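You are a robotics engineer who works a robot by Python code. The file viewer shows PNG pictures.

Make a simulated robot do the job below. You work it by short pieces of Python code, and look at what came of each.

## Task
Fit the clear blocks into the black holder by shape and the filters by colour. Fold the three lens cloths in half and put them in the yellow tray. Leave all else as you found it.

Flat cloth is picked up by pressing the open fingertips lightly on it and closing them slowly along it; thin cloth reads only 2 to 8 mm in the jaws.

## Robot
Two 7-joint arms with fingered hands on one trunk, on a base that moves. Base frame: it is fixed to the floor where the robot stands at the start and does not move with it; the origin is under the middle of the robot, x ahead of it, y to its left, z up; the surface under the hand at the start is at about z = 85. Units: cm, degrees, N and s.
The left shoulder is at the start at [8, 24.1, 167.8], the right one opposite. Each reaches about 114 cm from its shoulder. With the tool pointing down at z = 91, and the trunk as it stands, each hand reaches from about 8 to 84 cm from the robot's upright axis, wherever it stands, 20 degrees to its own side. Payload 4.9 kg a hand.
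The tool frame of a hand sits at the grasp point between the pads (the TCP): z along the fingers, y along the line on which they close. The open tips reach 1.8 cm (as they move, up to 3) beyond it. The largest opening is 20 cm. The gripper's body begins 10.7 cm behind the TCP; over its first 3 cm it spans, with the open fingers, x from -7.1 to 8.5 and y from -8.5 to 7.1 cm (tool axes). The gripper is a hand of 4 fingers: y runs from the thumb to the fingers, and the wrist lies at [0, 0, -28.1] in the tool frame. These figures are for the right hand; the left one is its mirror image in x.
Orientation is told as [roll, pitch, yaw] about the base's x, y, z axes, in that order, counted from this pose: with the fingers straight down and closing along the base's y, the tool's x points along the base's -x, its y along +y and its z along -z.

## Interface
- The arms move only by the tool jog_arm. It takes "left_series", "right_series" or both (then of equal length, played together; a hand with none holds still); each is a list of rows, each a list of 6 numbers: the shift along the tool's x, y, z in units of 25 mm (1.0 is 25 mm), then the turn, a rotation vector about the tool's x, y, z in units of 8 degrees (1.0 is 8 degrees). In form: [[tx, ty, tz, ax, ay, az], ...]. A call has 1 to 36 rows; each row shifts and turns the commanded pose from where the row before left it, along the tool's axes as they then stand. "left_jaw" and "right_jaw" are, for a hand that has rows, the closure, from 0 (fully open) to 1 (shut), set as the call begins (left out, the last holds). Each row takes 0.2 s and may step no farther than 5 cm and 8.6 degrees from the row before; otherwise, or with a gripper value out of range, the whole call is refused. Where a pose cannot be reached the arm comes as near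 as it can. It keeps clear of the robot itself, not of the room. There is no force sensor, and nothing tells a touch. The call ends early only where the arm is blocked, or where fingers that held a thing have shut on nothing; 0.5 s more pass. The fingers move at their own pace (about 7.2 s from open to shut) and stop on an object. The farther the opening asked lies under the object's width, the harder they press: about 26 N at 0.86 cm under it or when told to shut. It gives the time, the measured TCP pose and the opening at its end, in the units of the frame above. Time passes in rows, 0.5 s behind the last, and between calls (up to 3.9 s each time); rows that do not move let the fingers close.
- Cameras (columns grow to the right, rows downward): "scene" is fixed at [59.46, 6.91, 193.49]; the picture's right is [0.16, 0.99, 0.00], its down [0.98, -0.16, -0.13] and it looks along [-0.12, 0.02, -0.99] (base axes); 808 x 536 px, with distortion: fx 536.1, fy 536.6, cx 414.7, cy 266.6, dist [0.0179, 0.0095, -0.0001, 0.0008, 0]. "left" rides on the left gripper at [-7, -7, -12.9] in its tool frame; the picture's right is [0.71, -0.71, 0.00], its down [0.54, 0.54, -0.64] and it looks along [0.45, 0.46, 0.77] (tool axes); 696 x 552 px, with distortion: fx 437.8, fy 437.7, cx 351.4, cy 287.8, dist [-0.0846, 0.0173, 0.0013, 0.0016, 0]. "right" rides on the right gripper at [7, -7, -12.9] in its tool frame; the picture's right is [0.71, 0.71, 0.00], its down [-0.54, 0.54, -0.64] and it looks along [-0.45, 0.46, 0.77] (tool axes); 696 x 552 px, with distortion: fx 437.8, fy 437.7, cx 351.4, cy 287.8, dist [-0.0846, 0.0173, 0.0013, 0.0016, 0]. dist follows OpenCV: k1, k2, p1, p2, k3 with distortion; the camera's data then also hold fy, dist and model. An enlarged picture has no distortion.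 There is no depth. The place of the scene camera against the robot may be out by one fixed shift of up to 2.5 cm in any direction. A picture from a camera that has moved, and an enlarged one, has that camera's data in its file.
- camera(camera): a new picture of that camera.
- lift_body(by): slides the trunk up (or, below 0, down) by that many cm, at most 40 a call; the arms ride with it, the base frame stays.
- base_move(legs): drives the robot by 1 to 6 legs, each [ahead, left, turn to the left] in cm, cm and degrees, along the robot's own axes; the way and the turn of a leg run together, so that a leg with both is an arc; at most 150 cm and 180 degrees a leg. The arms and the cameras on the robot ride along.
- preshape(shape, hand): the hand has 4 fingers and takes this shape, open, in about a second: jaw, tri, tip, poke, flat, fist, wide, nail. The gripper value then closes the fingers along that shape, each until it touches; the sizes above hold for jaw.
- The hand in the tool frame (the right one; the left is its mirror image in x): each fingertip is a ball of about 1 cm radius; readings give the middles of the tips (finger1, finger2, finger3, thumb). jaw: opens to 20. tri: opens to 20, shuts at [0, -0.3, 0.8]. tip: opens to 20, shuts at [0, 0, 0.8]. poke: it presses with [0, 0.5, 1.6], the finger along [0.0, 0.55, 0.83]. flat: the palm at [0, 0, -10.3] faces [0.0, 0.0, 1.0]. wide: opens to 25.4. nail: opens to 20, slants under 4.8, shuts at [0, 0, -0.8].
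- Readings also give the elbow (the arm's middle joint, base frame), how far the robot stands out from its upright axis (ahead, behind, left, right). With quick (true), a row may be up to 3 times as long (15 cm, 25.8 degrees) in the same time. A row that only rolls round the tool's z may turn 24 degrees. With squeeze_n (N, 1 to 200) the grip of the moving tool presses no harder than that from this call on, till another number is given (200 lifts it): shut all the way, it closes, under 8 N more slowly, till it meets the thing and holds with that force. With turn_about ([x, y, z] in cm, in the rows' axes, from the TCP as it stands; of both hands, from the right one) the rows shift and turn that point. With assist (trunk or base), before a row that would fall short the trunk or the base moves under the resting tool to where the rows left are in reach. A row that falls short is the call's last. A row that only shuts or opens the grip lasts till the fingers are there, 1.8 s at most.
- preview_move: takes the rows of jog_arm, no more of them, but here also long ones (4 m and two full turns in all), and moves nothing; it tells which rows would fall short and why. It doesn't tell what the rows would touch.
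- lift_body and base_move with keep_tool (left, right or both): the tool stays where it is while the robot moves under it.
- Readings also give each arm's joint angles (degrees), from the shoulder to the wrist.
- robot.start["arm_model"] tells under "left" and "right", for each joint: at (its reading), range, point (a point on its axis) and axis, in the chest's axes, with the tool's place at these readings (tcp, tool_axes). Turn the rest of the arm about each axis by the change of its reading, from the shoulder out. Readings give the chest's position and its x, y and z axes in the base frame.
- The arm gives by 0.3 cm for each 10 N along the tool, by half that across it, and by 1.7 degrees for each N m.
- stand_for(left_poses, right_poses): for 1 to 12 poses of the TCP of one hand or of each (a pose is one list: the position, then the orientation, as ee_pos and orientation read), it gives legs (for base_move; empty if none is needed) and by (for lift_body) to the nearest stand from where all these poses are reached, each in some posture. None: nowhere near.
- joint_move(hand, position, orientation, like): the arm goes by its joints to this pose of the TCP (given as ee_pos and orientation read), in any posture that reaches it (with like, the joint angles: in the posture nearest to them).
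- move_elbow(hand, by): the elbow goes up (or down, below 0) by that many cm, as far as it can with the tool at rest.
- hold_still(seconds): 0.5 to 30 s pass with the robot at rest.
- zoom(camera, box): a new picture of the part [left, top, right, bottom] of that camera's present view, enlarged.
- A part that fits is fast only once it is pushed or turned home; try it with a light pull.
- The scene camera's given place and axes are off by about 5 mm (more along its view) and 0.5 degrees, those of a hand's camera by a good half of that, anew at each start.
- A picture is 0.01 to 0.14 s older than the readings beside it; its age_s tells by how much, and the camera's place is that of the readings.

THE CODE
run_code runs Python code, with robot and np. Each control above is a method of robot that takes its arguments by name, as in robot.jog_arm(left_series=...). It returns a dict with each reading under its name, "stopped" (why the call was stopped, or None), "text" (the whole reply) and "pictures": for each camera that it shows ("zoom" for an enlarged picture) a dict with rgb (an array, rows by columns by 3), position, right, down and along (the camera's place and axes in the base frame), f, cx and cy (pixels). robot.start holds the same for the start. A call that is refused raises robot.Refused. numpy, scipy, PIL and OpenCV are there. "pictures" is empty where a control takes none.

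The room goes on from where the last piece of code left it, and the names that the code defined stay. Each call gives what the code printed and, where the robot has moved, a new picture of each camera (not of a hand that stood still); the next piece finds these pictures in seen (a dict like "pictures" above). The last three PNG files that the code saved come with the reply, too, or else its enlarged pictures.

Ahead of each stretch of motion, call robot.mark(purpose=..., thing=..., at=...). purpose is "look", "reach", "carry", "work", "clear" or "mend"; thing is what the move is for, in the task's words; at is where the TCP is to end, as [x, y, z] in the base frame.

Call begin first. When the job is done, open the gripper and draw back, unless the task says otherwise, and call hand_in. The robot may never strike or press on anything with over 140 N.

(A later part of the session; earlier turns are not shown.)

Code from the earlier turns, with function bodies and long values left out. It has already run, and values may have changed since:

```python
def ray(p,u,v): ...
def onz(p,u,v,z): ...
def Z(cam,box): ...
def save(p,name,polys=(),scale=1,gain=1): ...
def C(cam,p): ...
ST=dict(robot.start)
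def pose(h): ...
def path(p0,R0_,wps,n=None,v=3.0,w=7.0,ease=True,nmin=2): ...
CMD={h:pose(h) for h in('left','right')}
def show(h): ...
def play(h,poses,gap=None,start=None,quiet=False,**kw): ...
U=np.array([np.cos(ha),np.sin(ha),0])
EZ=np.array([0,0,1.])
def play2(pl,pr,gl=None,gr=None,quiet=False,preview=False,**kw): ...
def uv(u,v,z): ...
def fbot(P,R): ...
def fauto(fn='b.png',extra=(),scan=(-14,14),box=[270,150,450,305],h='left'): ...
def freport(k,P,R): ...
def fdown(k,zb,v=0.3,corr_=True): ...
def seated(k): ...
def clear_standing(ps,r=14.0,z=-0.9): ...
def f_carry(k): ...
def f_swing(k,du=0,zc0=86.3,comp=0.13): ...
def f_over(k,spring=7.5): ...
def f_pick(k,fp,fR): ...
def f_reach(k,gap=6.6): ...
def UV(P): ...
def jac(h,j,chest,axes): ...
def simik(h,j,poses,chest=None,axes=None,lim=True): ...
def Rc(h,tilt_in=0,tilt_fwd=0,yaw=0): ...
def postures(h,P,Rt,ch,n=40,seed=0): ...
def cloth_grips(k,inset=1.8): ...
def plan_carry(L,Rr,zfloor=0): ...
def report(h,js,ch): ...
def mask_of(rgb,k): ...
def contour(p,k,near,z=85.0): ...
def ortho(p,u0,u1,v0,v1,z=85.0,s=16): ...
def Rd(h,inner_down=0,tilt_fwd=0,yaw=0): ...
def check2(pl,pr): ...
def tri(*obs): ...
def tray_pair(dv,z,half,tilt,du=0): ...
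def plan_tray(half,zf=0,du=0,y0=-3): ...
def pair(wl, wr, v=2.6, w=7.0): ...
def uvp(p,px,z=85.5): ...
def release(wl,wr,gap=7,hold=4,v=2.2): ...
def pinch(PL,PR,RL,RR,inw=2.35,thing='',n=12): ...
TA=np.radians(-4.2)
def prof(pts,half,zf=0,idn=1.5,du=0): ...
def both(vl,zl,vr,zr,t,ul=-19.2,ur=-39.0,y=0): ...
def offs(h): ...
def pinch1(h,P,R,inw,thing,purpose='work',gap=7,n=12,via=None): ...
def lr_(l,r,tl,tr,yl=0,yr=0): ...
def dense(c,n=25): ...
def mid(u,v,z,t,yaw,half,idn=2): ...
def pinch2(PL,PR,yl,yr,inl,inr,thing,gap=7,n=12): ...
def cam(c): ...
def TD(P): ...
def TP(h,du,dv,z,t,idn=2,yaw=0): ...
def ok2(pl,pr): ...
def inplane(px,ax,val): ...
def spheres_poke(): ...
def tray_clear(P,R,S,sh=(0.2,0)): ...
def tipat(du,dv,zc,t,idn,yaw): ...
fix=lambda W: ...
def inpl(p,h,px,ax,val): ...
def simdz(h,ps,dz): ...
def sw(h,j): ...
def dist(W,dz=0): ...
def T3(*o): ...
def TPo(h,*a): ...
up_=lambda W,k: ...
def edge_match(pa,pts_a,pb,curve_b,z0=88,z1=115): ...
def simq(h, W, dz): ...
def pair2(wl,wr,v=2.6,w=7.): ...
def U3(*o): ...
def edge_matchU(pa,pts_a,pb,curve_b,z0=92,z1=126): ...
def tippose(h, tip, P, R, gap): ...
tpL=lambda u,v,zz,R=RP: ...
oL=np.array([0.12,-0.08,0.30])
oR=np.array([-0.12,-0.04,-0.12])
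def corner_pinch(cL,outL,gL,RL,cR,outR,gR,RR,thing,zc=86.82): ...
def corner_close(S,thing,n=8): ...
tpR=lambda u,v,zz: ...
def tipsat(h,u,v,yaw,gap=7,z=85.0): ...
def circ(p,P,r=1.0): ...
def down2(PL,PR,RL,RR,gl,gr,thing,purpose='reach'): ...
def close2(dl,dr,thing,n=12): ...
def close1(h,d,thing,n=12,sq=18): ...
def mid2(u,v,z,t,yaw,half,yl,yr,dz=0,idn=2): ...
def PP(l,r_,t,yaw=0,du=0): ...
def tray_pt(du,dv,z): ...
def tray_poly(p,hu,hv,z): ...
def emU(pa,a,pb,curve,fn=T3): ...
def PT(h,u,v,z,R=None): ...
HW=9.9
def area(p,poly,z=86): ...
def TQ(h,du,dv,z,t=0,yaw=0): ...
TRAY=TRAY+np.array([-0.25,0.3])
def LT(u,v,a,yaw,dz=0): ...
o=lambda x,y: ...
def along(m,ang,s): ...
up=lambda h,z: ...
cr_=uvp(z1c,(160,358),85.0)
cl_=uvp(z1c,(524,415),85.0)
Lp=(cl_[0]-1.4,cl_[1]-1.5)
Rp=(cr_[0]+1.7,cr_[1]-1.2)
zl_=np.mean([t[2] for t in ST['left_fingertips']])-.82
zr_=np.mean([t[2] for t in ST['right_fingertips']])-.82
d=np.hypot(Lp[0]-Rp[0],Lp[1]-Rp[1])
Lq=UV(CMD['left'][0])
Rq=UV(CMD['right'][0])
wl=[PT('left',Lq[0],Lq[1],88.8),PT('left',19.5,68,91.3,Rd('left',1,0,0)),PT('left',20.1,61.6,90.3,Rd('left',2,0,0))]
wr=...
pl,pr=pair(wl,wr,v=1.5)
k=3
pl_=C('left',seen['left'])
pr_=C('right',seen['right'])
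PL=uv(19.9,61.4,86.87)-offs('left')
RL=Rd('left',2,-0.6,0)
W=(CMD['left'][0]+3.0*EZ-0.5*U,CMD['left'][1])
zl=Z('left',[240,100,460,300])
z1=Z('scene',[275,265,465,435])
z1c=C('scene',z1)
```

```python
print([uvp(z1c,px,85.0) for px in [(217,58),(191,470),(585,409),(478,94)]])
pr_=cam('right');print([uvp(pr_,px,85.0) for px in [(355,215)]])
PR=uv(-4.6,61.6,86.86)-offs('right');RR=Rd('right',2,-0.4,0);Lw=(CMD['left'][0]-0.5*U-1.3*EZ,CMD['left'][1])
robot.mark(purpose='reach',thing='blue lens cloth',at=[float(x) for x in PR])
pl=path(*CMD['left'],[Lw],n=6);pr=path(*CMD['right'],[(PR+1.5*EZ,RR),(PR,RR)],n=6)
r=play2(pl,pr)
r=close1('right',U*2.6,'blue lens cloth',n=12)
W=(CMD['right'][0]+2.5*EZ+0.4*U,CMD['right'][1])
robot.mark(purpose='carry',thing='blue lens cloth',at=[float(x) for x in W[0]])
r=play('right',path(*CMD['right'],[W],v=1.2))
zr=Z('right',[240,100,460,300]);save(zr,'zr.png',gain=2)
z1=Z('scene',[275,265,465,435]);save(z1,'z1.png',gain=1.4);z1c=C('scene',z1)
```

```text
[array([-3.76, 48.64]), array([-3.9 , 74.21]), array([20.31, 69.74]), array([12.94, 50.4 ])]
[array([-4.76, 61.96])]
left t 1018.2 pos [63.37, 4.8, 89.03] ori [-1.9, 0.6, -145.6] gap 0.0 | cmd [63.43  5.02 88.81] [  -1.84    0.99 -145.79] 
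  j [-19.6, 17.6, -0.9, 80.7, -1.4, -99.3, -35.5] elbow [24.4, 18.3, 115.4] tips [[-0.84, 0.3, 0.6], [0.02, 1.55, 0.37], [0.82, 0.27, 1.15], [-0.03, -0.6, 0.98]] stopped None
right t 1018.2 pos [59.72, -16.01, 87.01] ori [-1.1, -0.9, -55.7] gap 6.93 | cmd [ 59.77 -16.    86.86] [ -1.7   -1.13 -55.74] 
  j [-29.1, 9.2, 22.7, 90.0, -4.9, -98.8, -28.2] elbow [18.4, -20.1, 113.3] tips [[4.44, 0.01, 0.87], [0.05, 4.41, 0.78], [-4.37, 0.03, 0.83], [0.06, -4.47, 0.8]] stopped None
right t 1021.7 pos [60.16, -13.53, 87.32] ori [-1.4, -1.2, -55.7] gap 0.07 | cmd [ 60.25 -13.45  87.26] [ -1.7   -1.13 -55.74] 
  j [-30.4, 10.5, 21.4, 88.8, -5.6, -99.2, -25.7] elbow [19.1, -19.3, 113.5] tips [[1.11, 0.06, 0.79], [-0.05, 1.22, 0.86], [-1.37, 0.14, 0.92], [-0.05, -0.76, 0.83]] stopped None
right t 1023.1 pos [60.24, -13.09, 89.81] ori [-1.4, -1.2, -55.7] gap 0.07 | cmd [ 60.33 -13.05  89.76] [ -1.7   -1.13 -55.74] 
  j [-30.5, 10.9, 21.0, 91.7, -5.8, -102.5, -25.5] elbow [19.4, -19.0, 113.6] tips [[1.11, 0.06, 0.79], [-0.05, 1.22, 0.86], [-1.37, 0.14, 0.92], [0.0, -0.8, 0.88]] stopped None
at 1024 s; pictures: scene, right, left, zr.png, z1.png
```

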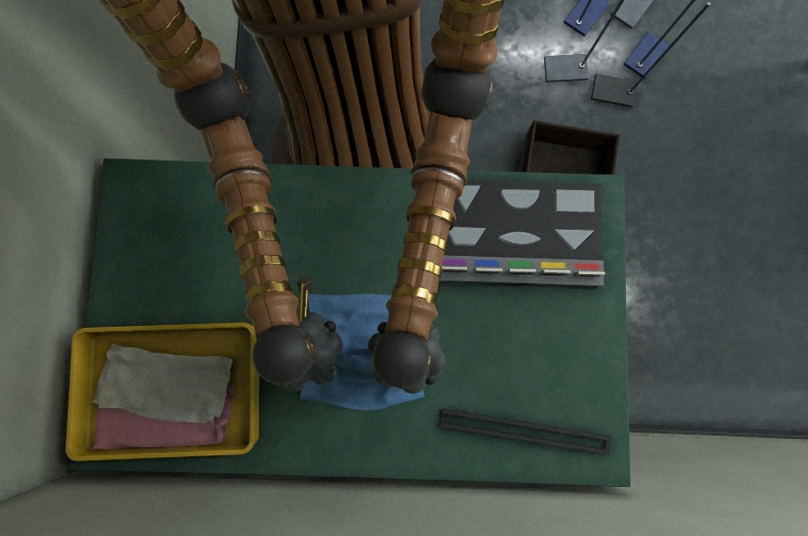

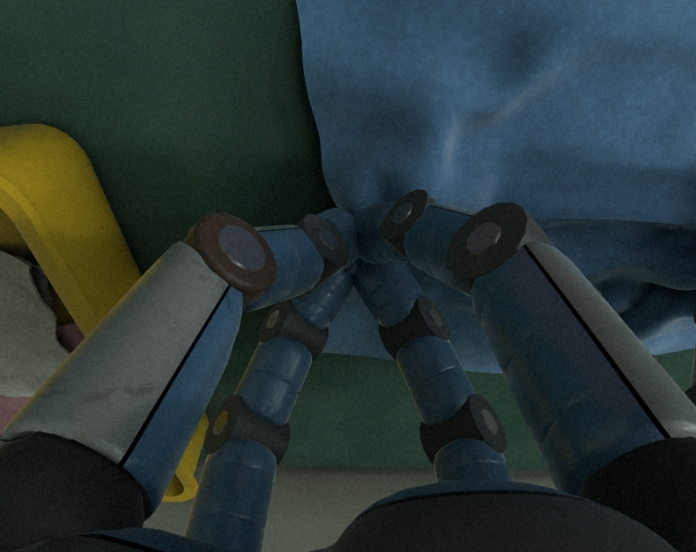

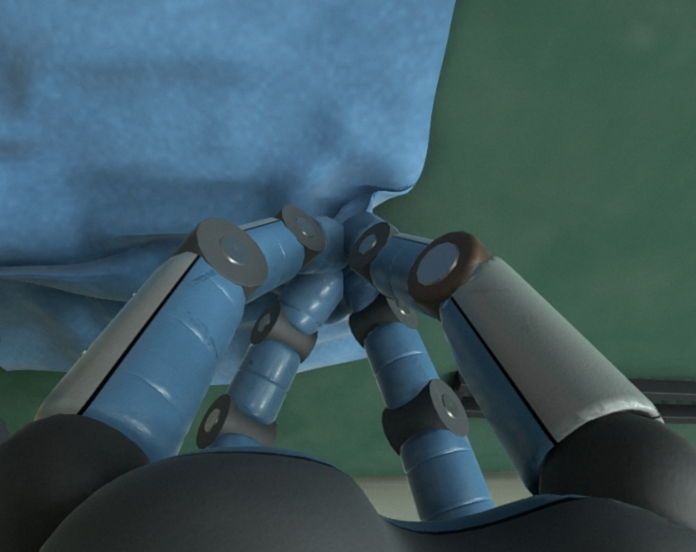

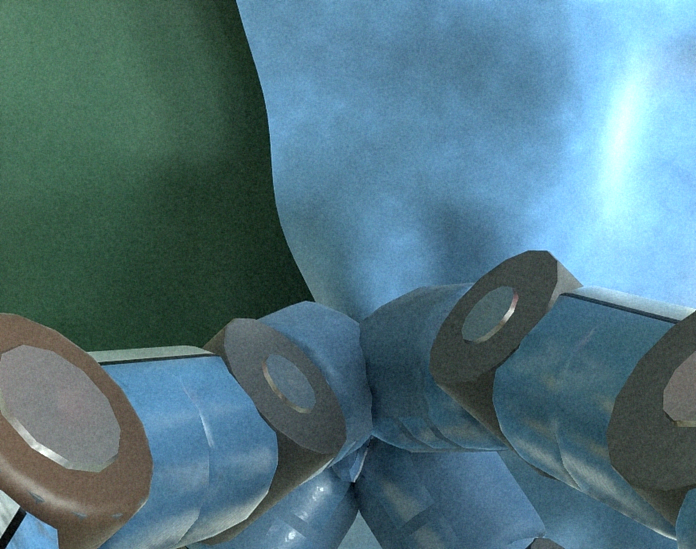

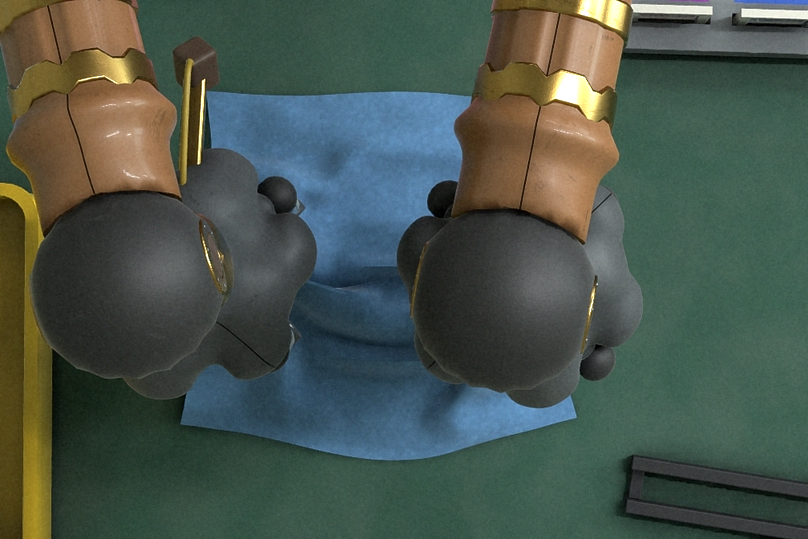

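```python
print(HW,TRAY,TA)
Z('scene',[65,250,470,480])
```

```text
9.9 [-29.05  70.05] -0.07330382858376185
at 1028 s; pictures: 1145_zoom.png
```

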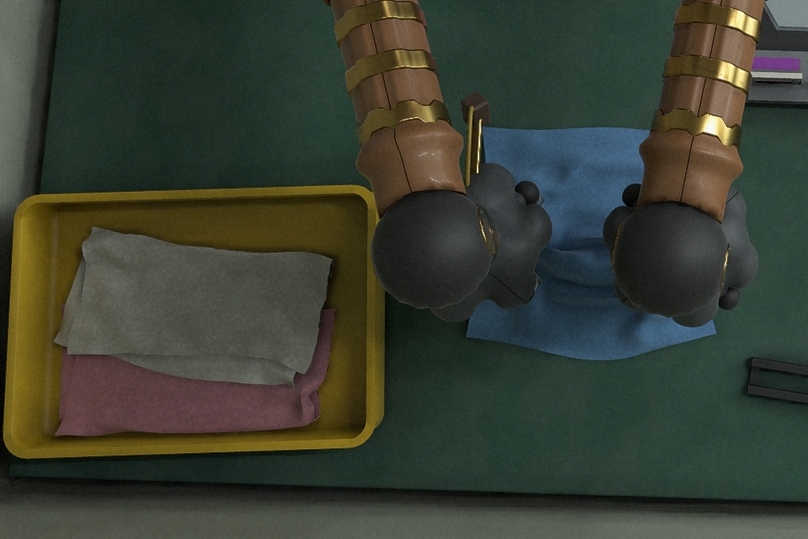

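```python
show('left');show('right');print(UV(CMD['left'][0]),UV(CMD['right'][0]),oL,oR)
a=mid2(7.5,61.5,95,4,0,9.1,0,0);b=mid2(7.3,61.8,103.5,12,0,9.1,0,0)
pl,pr=pair([a[0],b[0]],[a[1],b[1]],v=1.8)
print(len(pl),ok2(pl,pr))
robot.mark(purpose='carry',thing='blue lens cloth',at=[float(x) for x in b[0][0]])
r=play2(pl,pr)
```

```text
left t 1023.1 pos [63.4, 4.8, 89.03] ori [-1.9, 0.6, -145.6] gap 0.0 | cmd [63.43  5.02 88.81] [  -1.84    0.99 -145.79] 
  j [-19.6, 17.6, -0.9, 80.8, -1.4, -99.3, -35.5] elbow [24.4, 18.3, 115.4] tips [[-0.84, 0.3, 0.6], [0.02, 1.55, 0.37], [0.82, 0.27, 1.15], [-0.03, -0.6, 0.98]] stopped None
right t 1023.1 pos [60.24, -13.09, 89.81] ori [-1.4, -1.2, -55.7] gap 0.07 | cmd [ 60.33 -13.05  89.76] [ -1.7   -1.13 -55.74] 
  j [-30.5, 10.9, 21.0, 91.7, -5.8, -102.5, -25.5] elbow [19.4, -19.0, 113.6] tips [[1.11, 0.06, 0.79], [-0.05, 1.22, 0.86], [-1.37, 0.14, 0.92], [0.0, -0.8, 0.88]] stopped None
[16.77 61.38 88.81] [-1.56 61.71 89.76] [ 0.12 -0.08  0.3 ] [-0.12 -0.04 -0.12]
11 True
left t 1034.7 pos [63.76, 4.36, 103.76] ori [7.2, 9.7, -144.9] gap 0.0 | cmd [ 63.78   4.57 103.5 ] [   7.16    9.85 -144.93] 
  j [-19.7, 14.7, -2.4, 105.0, -3.8, -108.1, -35.1] elbow [22.3, 18.9, 114.6] tips [[-0.84, 0.3, 0.6], [0.02, 1.55, 0.37], [0.82, 0.27, 1.15], [-0.03, -0.6, 0.98]] stopped None
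right t 1034.7 pos [60.24, -13.44, 103.55] ori [7.5, -9.7, -56.8] gap 0.07 | cmd [ 60.38 -13.31 103.5 ] [  7.16  -9.85 -56.59] 
  j [-34.8, 8.7, 21.6, 113.4, -10.4, -110.5, -25.2] elbow [17.6, -19.2, 113.2] tips [[1.11, 0.06, 0.79], [0.07, 1.23, 0.73], [-1.37, 0.14, 0.92], [-0.03, -0.8, 0.75]] stopped None
at 1035 s; pictures: scene, right, left
```

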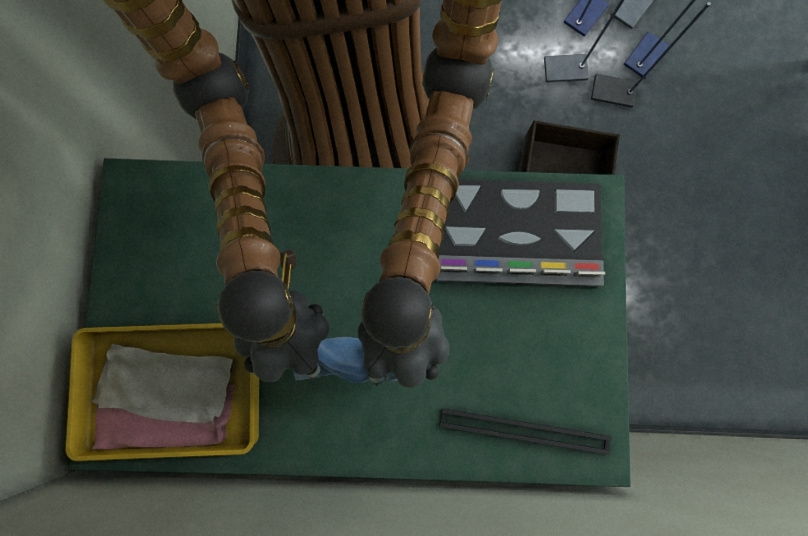

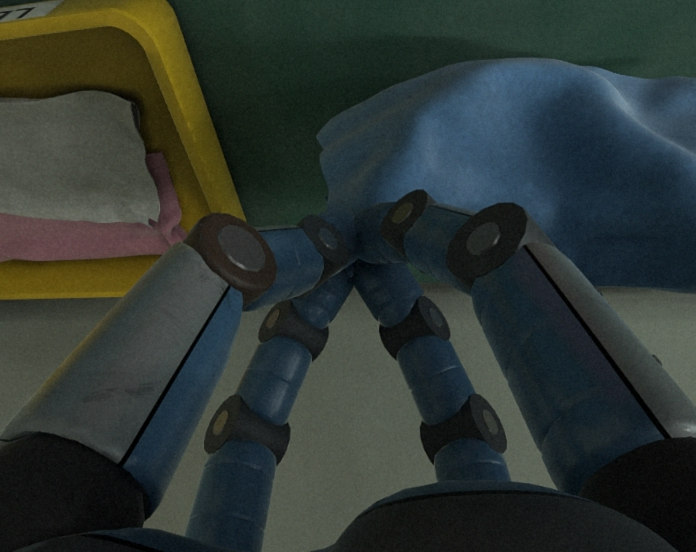

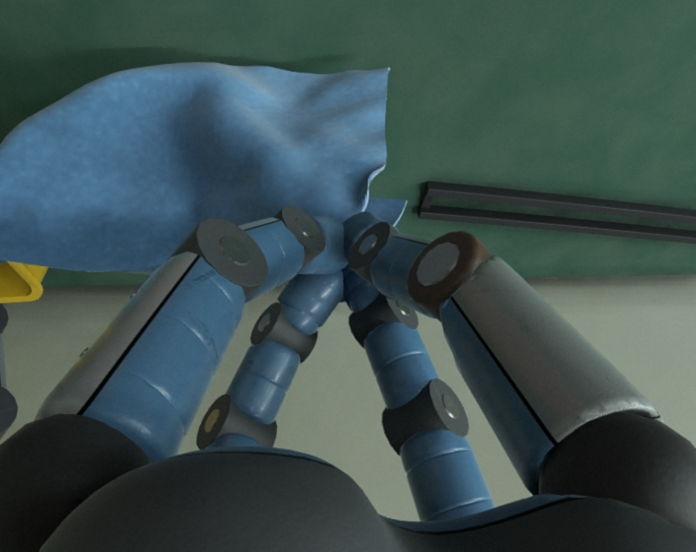

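```python
S1={k:C(k,seen[k]) for k in seen}
zs=Z('scene',[270,310,420,410]);zl=Z('left',[0,20,460,380]);zr=Z('right',[240,20,696,380])
```

```text
at 1036 s; pictures: 1149_zoom.png, 1150_zoom.png, 1151_zoom.png
```

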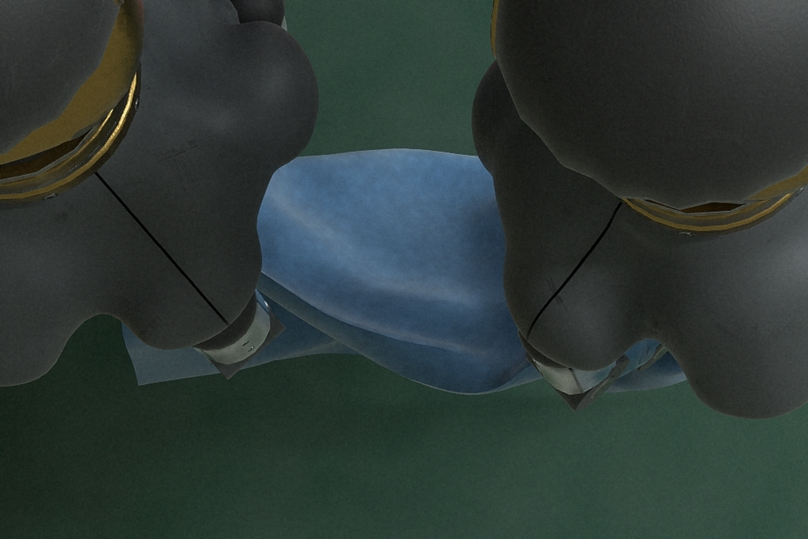

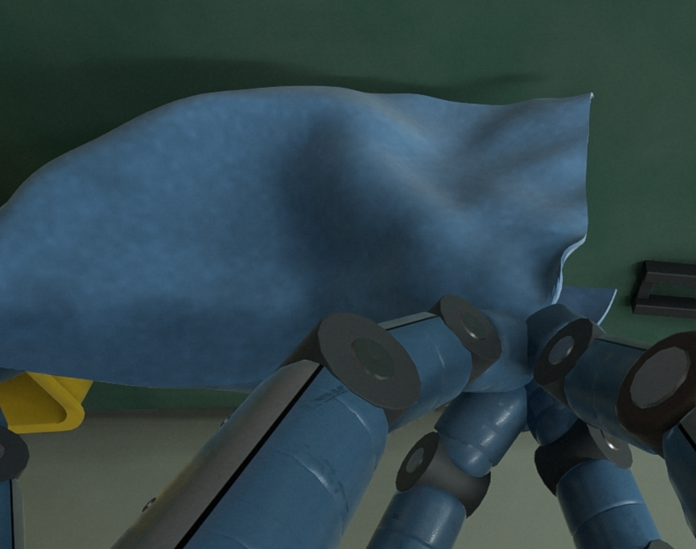

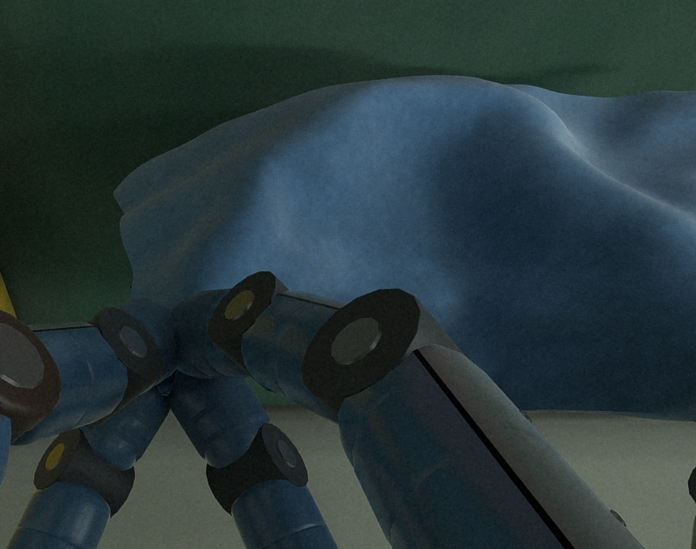

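```python
def sph(p,px,c,r):
    o,d=ray(p,*px);d=d/np.linalg.norm(d);b=d@(o-c);q=b*b-((o-c)@(o-c)-r*r)
    if q<0: return None
    return [np.round(UV(o+d*(-b+s*np.sqrt(q))),1).tolist() for s in(-1,1)]
pL=pose('left');pR=pose('right');cL=pL[0]+pL[1][:,2]*1.0;cR=pR[0]+pR[1][:,2]*1.0
print(UV(cL),UV(cR))
for r_ in(11,12,13,14): 
    print(r_,'NL',sph(S1['left'],(389,68),cL,r_),'FL',sph(S1['left'],(407,200),cL,r_),'\n   NR',sph(S1['right'],(316,137),cR,r_),'FR',sph(C('scene',zs),(138,385),cR,r_))
# bulge top
print(U3((S1['left'],190,63),(S1['right'],560,60)))
```

```text
[ 16.22  62.03 102.78] [ -1.98  61.9  102.57]
11 NL [[16.7, 52.2, 107.7], [18.5, 59.3, 92.4]] FL [[16.8, 53.4, 109.6], [20.1, 67.0, 93.7]] 
   NR [[-2.4, 52.8, 108.7], [-4.6, 63.6, 92.0]] FR [[0.2, 65.7, 112.6], [-3.9, 67.4, 93.3]]
12 NL [[16.5, 51.7, 108.9], [18.7, 59.8, 91.3]] FL [[16.7, 52.7, 110.3], [20.3, 67.6, 93.0]] 
   NR [[-2.3, 52.2, 109.6], [-4.7, 64.2, 91.1]] FR [[0.4, 65.6, 113.7], [-4.1, 67.5, 92.2]]
13 NL [[16.4, 51.2, 110.0], [18.8, 60.3, 90.2]] FL [[16.5, 52.1, 111.1], [20.4, 68.3, 92.2]] 
   NR [[-2.2, 51.6, 110.5], [-4.8, 64.8, 90.2]] FR [[0.7, 65.5, 114.8], [-4.4, 67.6, 91.1]]
14 NL [[16.2, 50.7, 111.0], [18.9, 60.8, 89.1]] FL [[16.4, 51.4, 111.9], [20.6, 69.0, 91.4]] 
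   NR [[-2.1, 51.0, 111.4], [-4.9, 65.4, 89.3]] FR [[0.9, 65.4, 115.8], [-4.6, 67.7, 90.1]]
([8.1, 59.3, 91.2], 0.0)
at 1036 s; pictures: none, as the robot has not moved
```

```python
print(T3((S1['right'],131,97),(S1['scene'],232,358)))
HW=9.3
w=[mid2(2,63,107.3,16,0,9.2,0,0),mid2(-14,69,107.6,18,-2,9.3,2,2),PP((3.6,107.0),(3.6,106.4),17,du=-1),PP((4.2,103.0),(4.2,102.2),16,du=-1)]
pl,pr=pair([a[0] for a in w],[a[1] for a in w],v=2.2)
print(len(pl),ok2(pl,pr));check2(pl,pr)
print([ (np.round(UV(a[0]),1).tolist(),np.round(UV(b[0]),1).tolist(),round(float(np.linalg.norm(a[0]-b[0])),2)) for a,b in zip(pl,pr)][::3])
```

```text
([11.5, -5.2], 86.36, 2.0)
23 True
left j3 -9..-3 j4min 43 j6min -108 j7 -35..-1 elbowU 4..23 elbow r min 29 zmin 115 wristU min -22
right j3 22..37 j4min 96 j6min -111 j7 -76..-26 elbowU -20..-15 elbow r min 26 zmin 113 wristU min -39
[([15.8, 61.9, 104.1], [-2.4, 61.9, 104.1], 18.23), ([11.1, 63.0, 107.3], [-7.3, 63.0, 107.3], 18.4), ([5.5, 65.2, 107.5], [-13.0, 64.8, 107.5], 18.53), ([-0.5, 67.9, 107.6], [-19.1, 67.1, 107.6], 18.61), ([-6.8, 69.8, 107.6], [-25.3, 69.4, 107.6], 18.59), ([-14.5, 71.5, 107.4], [-33.0, 72.0, 107.4], 18.6), ([-20.0, 72.7, 106.9], [-38.5, 74.1, 106.8], 18.62), ([-20.4, 73.4, 103.5], [-39.0, 75.0, 103.2], 18.61)]
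at 1036 s; pictures: scene
```

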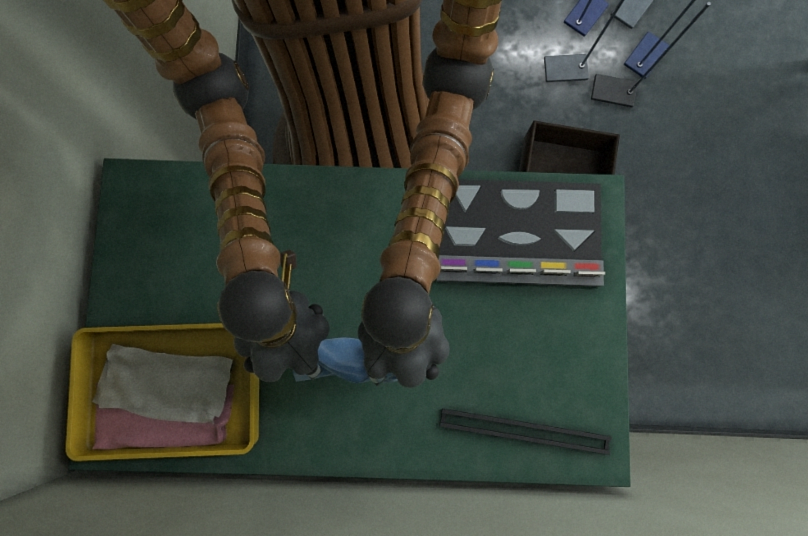

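```python
robot.mark(purpose='carry',thing='blue lens cloth',at=[float(x) for x in pl[-1][0]])
r=play2(pl,pr)
```

```text
left t 1041.4 pos [68.35, -34.05, 102.94] ori [10.0, 12.6, -140.3] gap 0.0 | cmd [ 68.39 -33.77 102.7 ] [  10.1    12.63 -140.16] 
  j [-45.2, 49.1, -7.3, 46.3, -7.0, -84.8, -1.0] elbow [33.3, -2.1, 130.6] tips [[-0.84, 0.3, 0.6], [0.02, 1.55, 0.37], [0.82, 0.27, 1.15], [-0.03, -0.6, 0.98]] stopped None
right t 1041.4 pos [66.38, -52.39, 102.24] ori [10.2, -12.8, -53.3] gap 0.07 | cmd [ 66.51 -52.29 102.32] [ 10.1  -12.63 -52.96] 
  j [-0.7, 20.8, 36.0, 98.0, -6.4, -99.2, -74.8] elbow [27.1, -26.2, 116.2] tips [[1.11, 0.06, 0.79], [0.07, 1.23, 0.73], [-1.37, 0.14, 0.92], [-0.03, -0.8, 0.9]] stopped None
at 1042 s; pictures: scene, right, left
```

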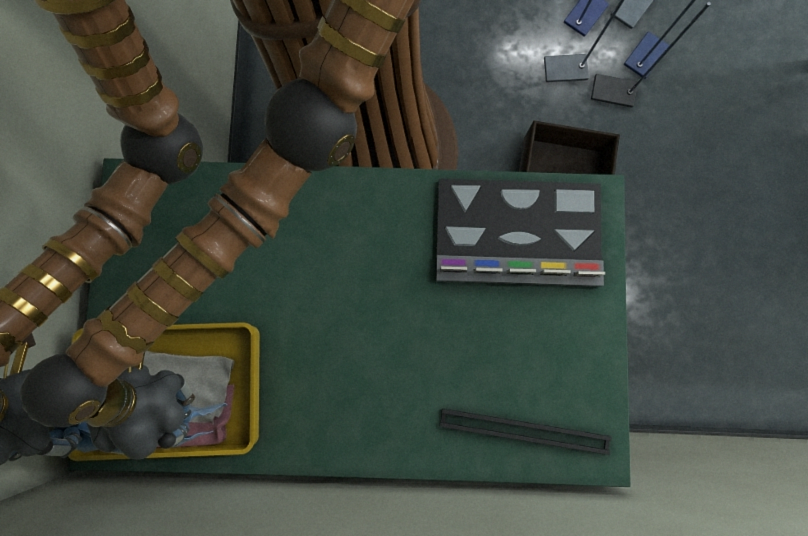

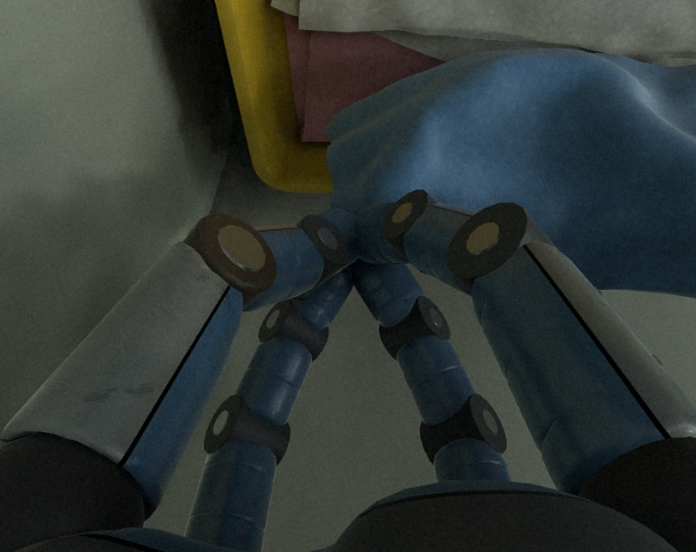

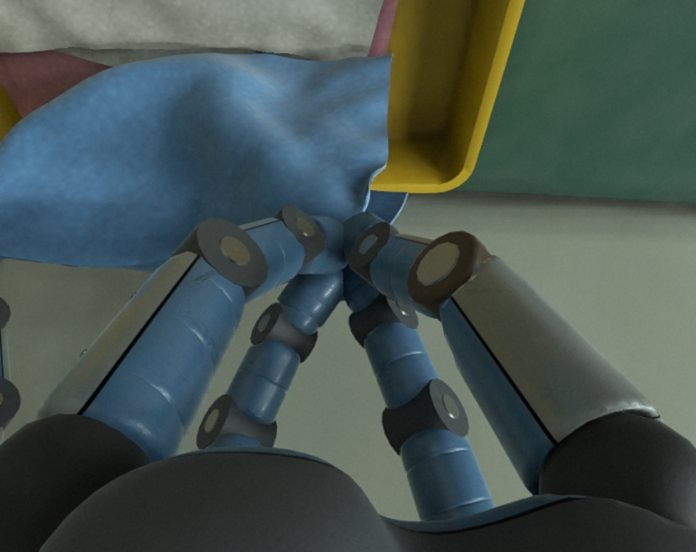

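```python
S2={k:C(k,seen[k]) for k in seen}
zs=Z('scene',[130,370,260,470]);zl=Z('left',[280,20,500,260]);zr=Z('right',[260,40,480,260])
```

```text
at 1042 s; pictures: 1156_zoom.png, 1157_zoom.png, 1158_zoom.png
```

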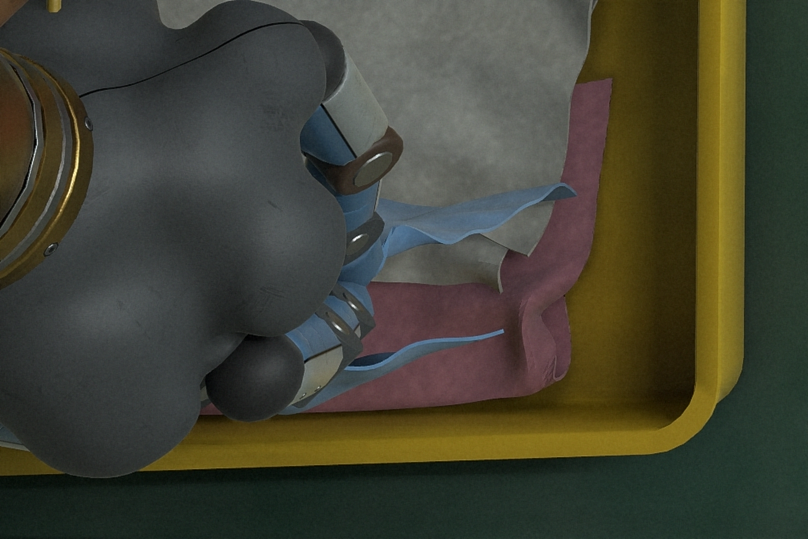

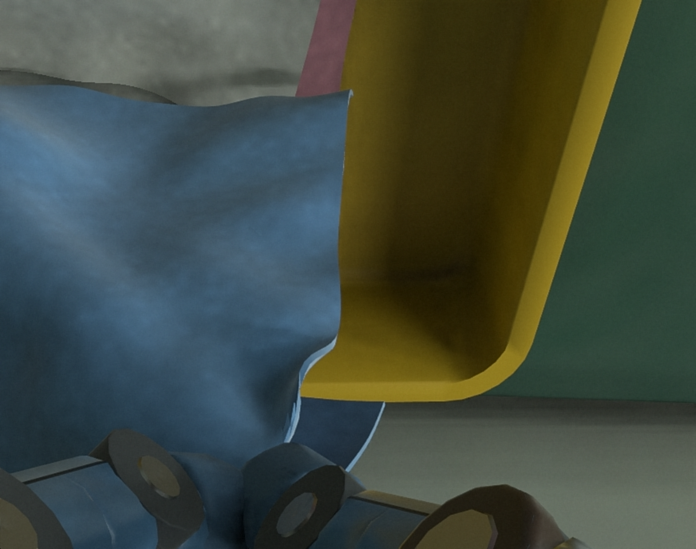

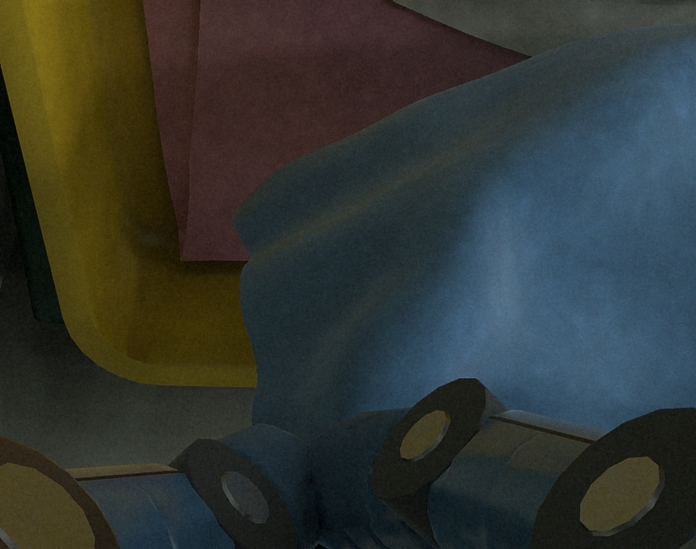

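```python
zs_,zl_,zr_=C('scene',zs),C('left',zl),C('right',zr)
print('NL',T3((zs_,576,194),(zl_,352,91)),'FL',T3((zs_,503,332),(zl_,384,403)))
pR=pose('right');cR=pR[0]+pR[1][:,2]*1.0;pL=pose('left');cL=pL[0]+pL[1][:,2]*1.0
print(TD(cL),cL[2],TD(cR),cR[2])
for r_ in(11.5,12.5,13.5):
    o,d=ray(zr_,233,215);d=d/np.linalg.norm(d);b=d@(o-cR);q=b*b-((o-cR)@(o-cR)-r_*r_);X=o+d*(-b+np.sqrt(q));print(r_,'NR',TD(X),X[2].round(1))
print('bulge',T3((S2['left'],200,55),(S2['right'],565,48)))
print('white corner',T3((zs_,529,255),(zl_,0,0)))
print('pink far right', TD(onz(zr_,181,260,85.6)), 'rim',TD(onz(zr_,200,385,90)),TD(onz(zl_,400,400,90)))
```

```text
NL ([11.1, 3.6], 87.82, 1.5) FL ([11.4, 7.0], 95.75, 1.2)
[8.1 4.3] 101.97890960654814 [-10.4   4.5] 101.28026228837842
11.5 NR [-12.7   6.5] 90.2
12.5 NR [-12.8   7.1] 89.3
13.5 NR [-12.9   7.8] 88.4
bulge ([0.2, 2.7], 88.56, 1.3)
white corner ([-0.2, 9.3], 66.43, 45.2)
pink far right [-14.9  11.3] rim [-14.   12.2] [13.2 12.4]
at 1042 s; pictures: none, as the robot has not moved
```

```python
HW=9.4
w=[PP((8.4,102.7),(7.2,101.4),20,du=-1),PP((7.6,101.0),(6.2,99.4),19,du=-1),PP((2.2,98.0),(1.0,96.8),16,du=-1)]
pl,pr=pair([a[0] for a in w],[a[1] for a in w],v=1.6)
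ok=ok2(pl,pr);print(len(pl),ok);check2(pl,pr)
print([round(float(np.linalg.norm(a[0]+oL-b[0]-oR)),2) for a,b in zip(pl,pr)])
if ok:
    robot.mark(purpose='work',thing='blue lens cloth',at=[float(x) for x in pl[-1][0]])
    r=play2(pl,pr)
```

```text
10 True
left j3 -8..-7 j4min 32 j6min -82 j7 -1..1 elbowU 3..4 elbow r min 32 zmin 129 wristU min -22
right j3 36..37 j4min 93 j6min -98 j7 -75..-74 elbowU -22..-21 elbow r min 35 zmin 115 wristU min -39
[18.67, 18.76, 18.86, 18.9, 18.92, 18.92, 18.92, 18.9, 18.89, 18.88]
left t 1044.2 pos [66.34, -33.68, 97.91] ori [10.1, 12.6, -140.1] gap 0.0 | cmd [ 66.42 -33.45  97.7 ] [  10.1    12.63 -140.16] 
  j [-46.0, 46.2, -7.7, 44.9, -7.3, -80.7, 1.1] elbow [32.0, -1.4, 128.8] tips [[-0.84, 0.3, 0.6], [0.02, 1.55, 0.37], [0.82, 0.27, 1.15], [-0.03, -0.6, 0.98]] stopped None
right t 1044.2 pos [63.21, -52.15, 96.79] ori [10.2, -12.3, -53.3] gap 0.07 | cmd [ 63.32 -52.03  96.92] [ 10.1  -12.63 -52.96] 
  j [-2.4, 15.0, 38.0, 97.4, -3.2, -94.3, -74.2] elbow [22.9, -25.9, 114.5] tips [[1.11, 0.06, 0.79], [0.07, 1.23, 0.73], [-1.37, 0.14, 0.92], [-0.03, -0.8, 0.9]] stopped None
at 1044 s; pictures: scene, right, left
```

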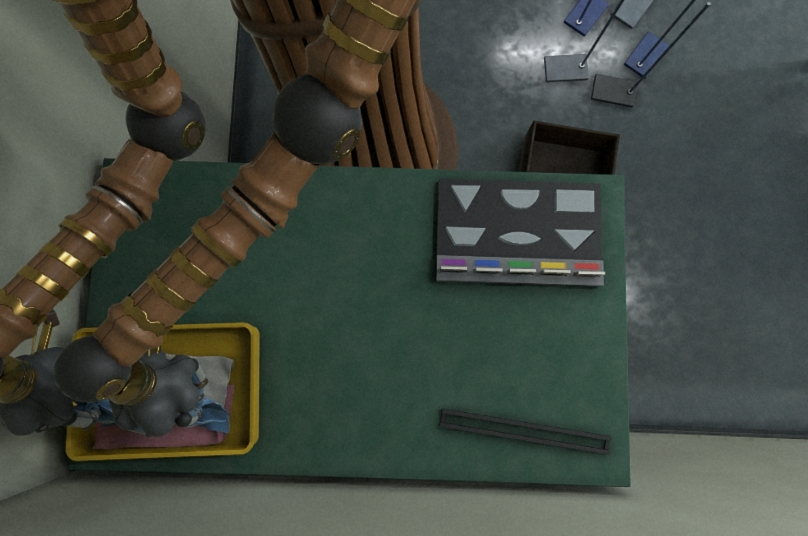

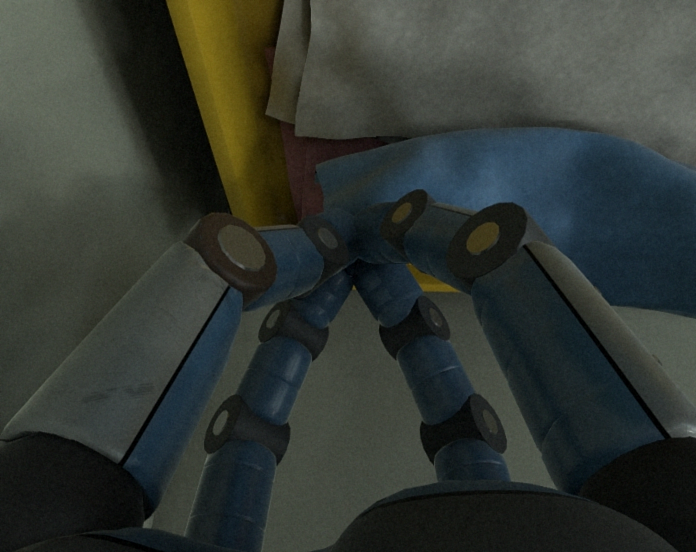

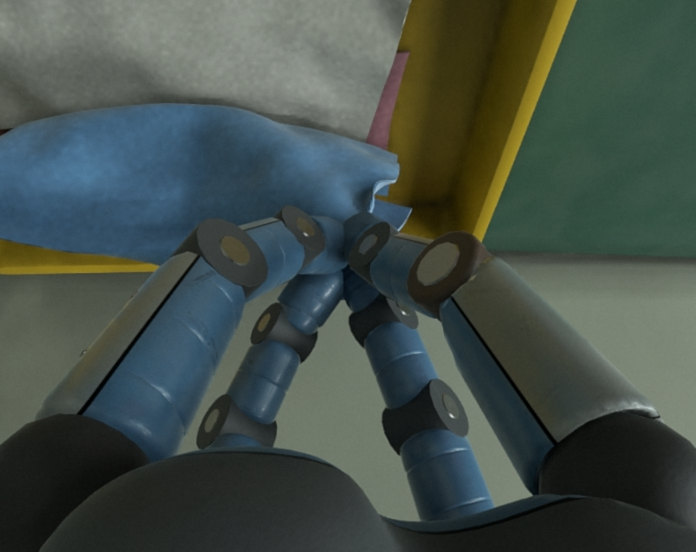

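```python
zs=Z('scene',[130,360,260,460]);zl=Z('left',[280,80,480,260]);zr=Z('right',[260,80,480,260])
```

```text
at 1045 s; pictures: 1162_zoom.png, 1163_zoom.png, 1164_zoom.png
```

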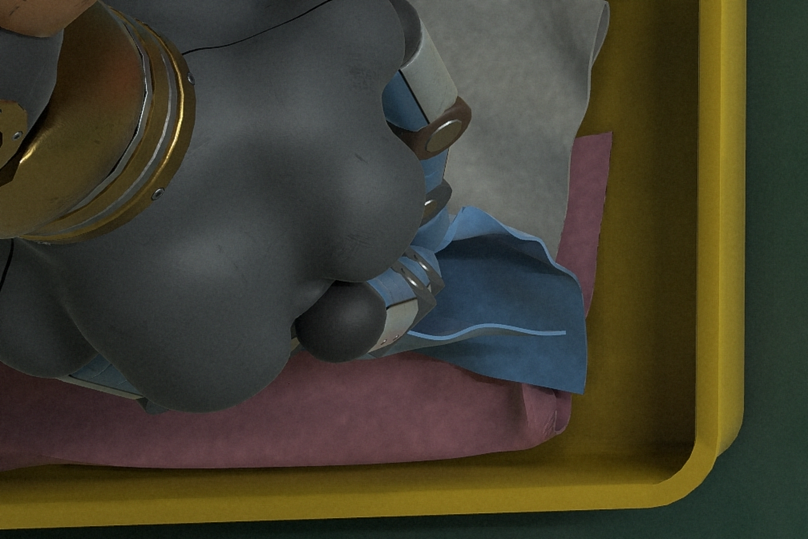

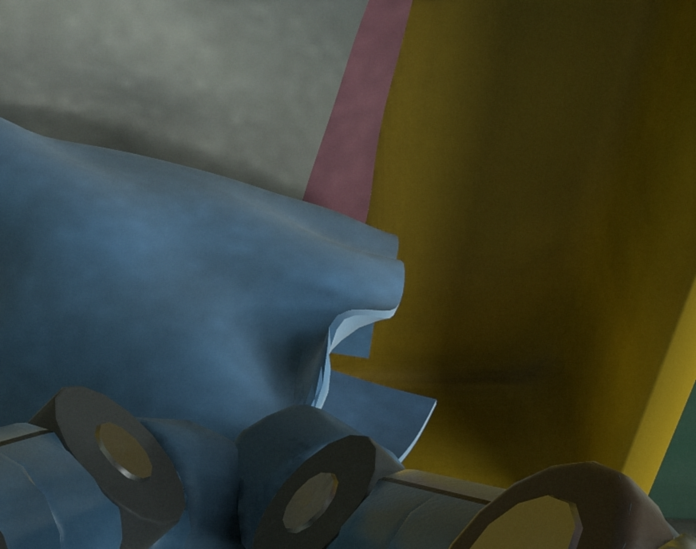

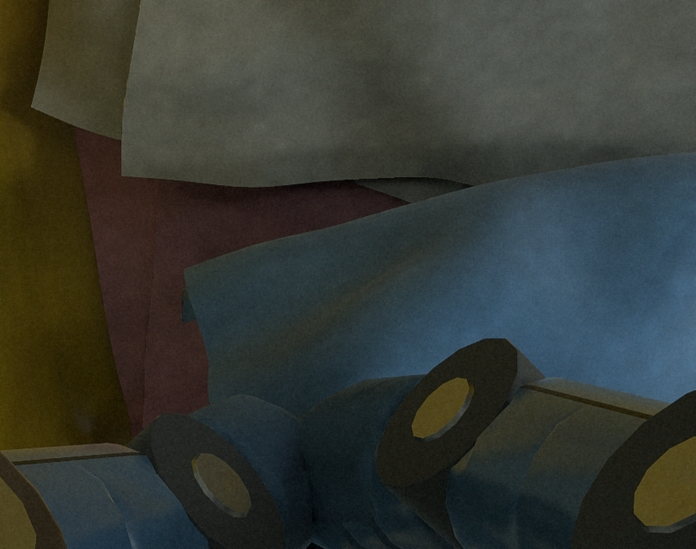

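```python
zs_,zl_,zr_=C('scene',zs),C('left',zl),C('right',zr)
print('NL',T3((zs_,584,393),(zl_,369,358)),'FL',T3((zs_,565,332),(zl_,436,401)))
for px in [(183,321),(185,270)]: print('NR',TD(onz(zr_,*px,86.2)),TD(onz(zr_,*px,87.2)))
print('bottom edge',[TD(onz(zs_,*px,86.6)).tolist() for px in[(584,393),(500,378),(420,352)]])
```

```text
NL ([11.1, 8.7], 87.07, 0.6) FL ([11.8, 6.0], 91.01, 1.5)
NR [-13.3   6.5] [-13.1   5.6]
NR [-13.2   5.2] [-13.    4.3]
bottom edge [[10.9, 8.8], [7.9, 8.2], [5.1, 7.1]]
at 1045 s; pictures: none, as the robot has not moved
```

```python
def PD(l,r_,tl,tr,D=18.9,du=-1,yl=0,yr=0):
    hw=np.sqrt(D*D-(l[0]-r_[0])**2-(l[1]-r_[1])**2)/2
    return TPo('left',hw+du,l[0],l[1],tl,2,yl),TPo('right',-hw+du,r_[0],r_[1],tr,2,yr)
w=[PD((4.2,94.6),(-1.0,95.0),20,15,du=-1.1),PD((2.0,91.9),(-3.4,92.3),19,12,du=-1.1)]
pl,pr=pair([a[0] for a in w],[a[1] for a in w],v=1.4)
ok=ok2(pl,pr);print(len(pl),ok);check2(pl,pr)
print([round(float(np.linalg.norm(a[0]+oL-b[0]-oR)),2) for a,b in zip(pl,pr)])
if ok:
    robot.mark(purpose='work',thing='blue lens cloth',at=[float(x) for x in pl[-1][0]])
    r=play2(pl,pr)
```

```text
8 True
left j3 -9..-8 j4min 29 j6min -78 j7 1..5 elbowU 3..4 elbow r min 32 zmin 130 wristU min -23
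right j3 38..38 j4min 96 j6min -94 j7 -74..-73 elbowU -22..-21 elbow r min 33 zmin 114 wristU min -39
[18.81, 18.74, 18.77, 18.89, 18.99, 18.98, 18.93, 18.9]
left t 1047.4 pos [66.1, -34.15, 91.84] ori [12.3, 14.7, -139.5] gap 0.0 | cmd [ 66.17 -33.87  91.6 ] [  12.35   14.69 -139.63] 
  j [-47.4, 47.2, -9.0, 33.9, -9.5, -69.3, 5.5] elbow [31.6, -2.4, 129.4] tips [[-0.84, 0.3, 0.6], [0.02, 1.55, 0.37], [0.82, 0.27, 1.15], [-0.03, -0.6, 0.98]] stopped None
right t 1047.4 pos [58.85, -51.32, 92.3] ori [7.2, -9.9, -52.5] gap 0.07 | cmd [ 58.98 -51.28  92.42] [  7.16  -9.85 -52.39] 
  j [-3.2, 10.0, 37.7, 97.2, -2.3, -93.2, -73.1] elbow [19.1, -25.9, 113.3] tips [[1.11, 0.06, 0.79], [0.07, 1.23, 0.73], [-1.37, 0.14, 0.92], [-0.03, -0.8, 0.9]] stopped None
at 1047 s; pictures: scene, right, left
```

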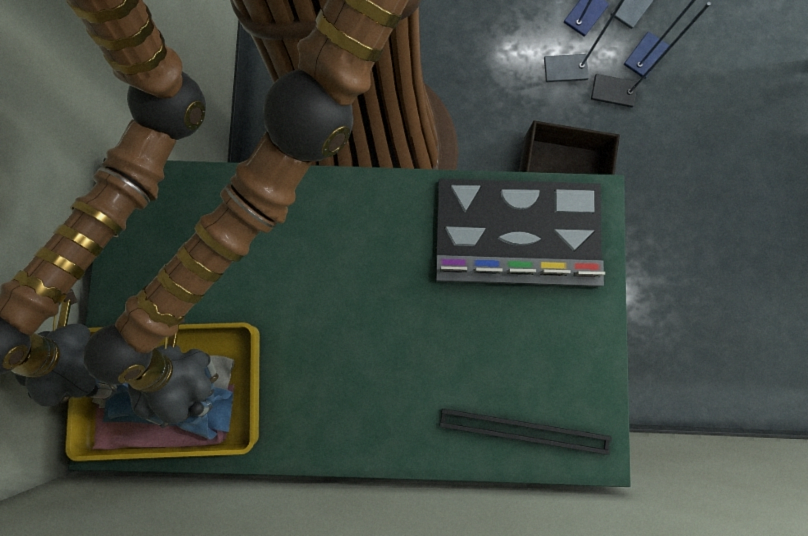

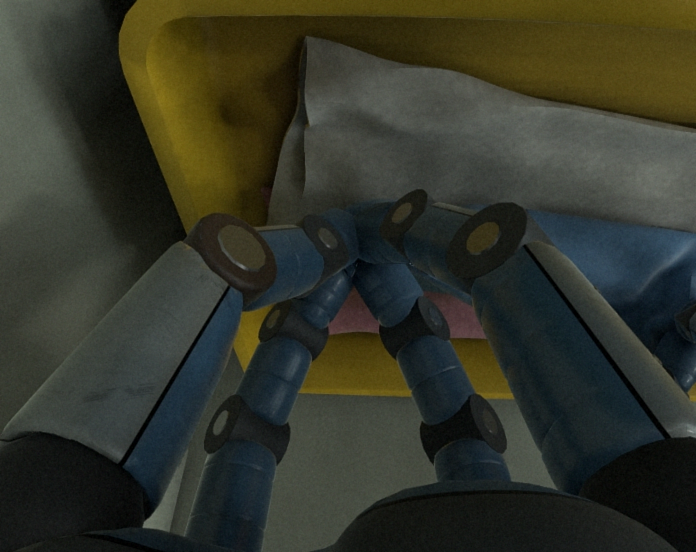

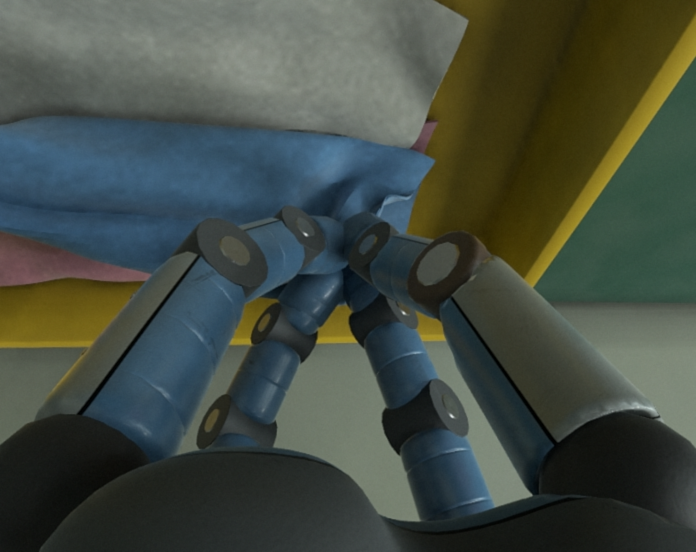

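```python
zs=Z('scene',[80,350,260,465]);zl=Z('left',[280,100,480,280]);zs2=Z('scene',[170,370,250,445])
```

```text
at 1047 s; pictures: 1168_zoom.png, 1169_zoom.png, 1170_zoom.png
```

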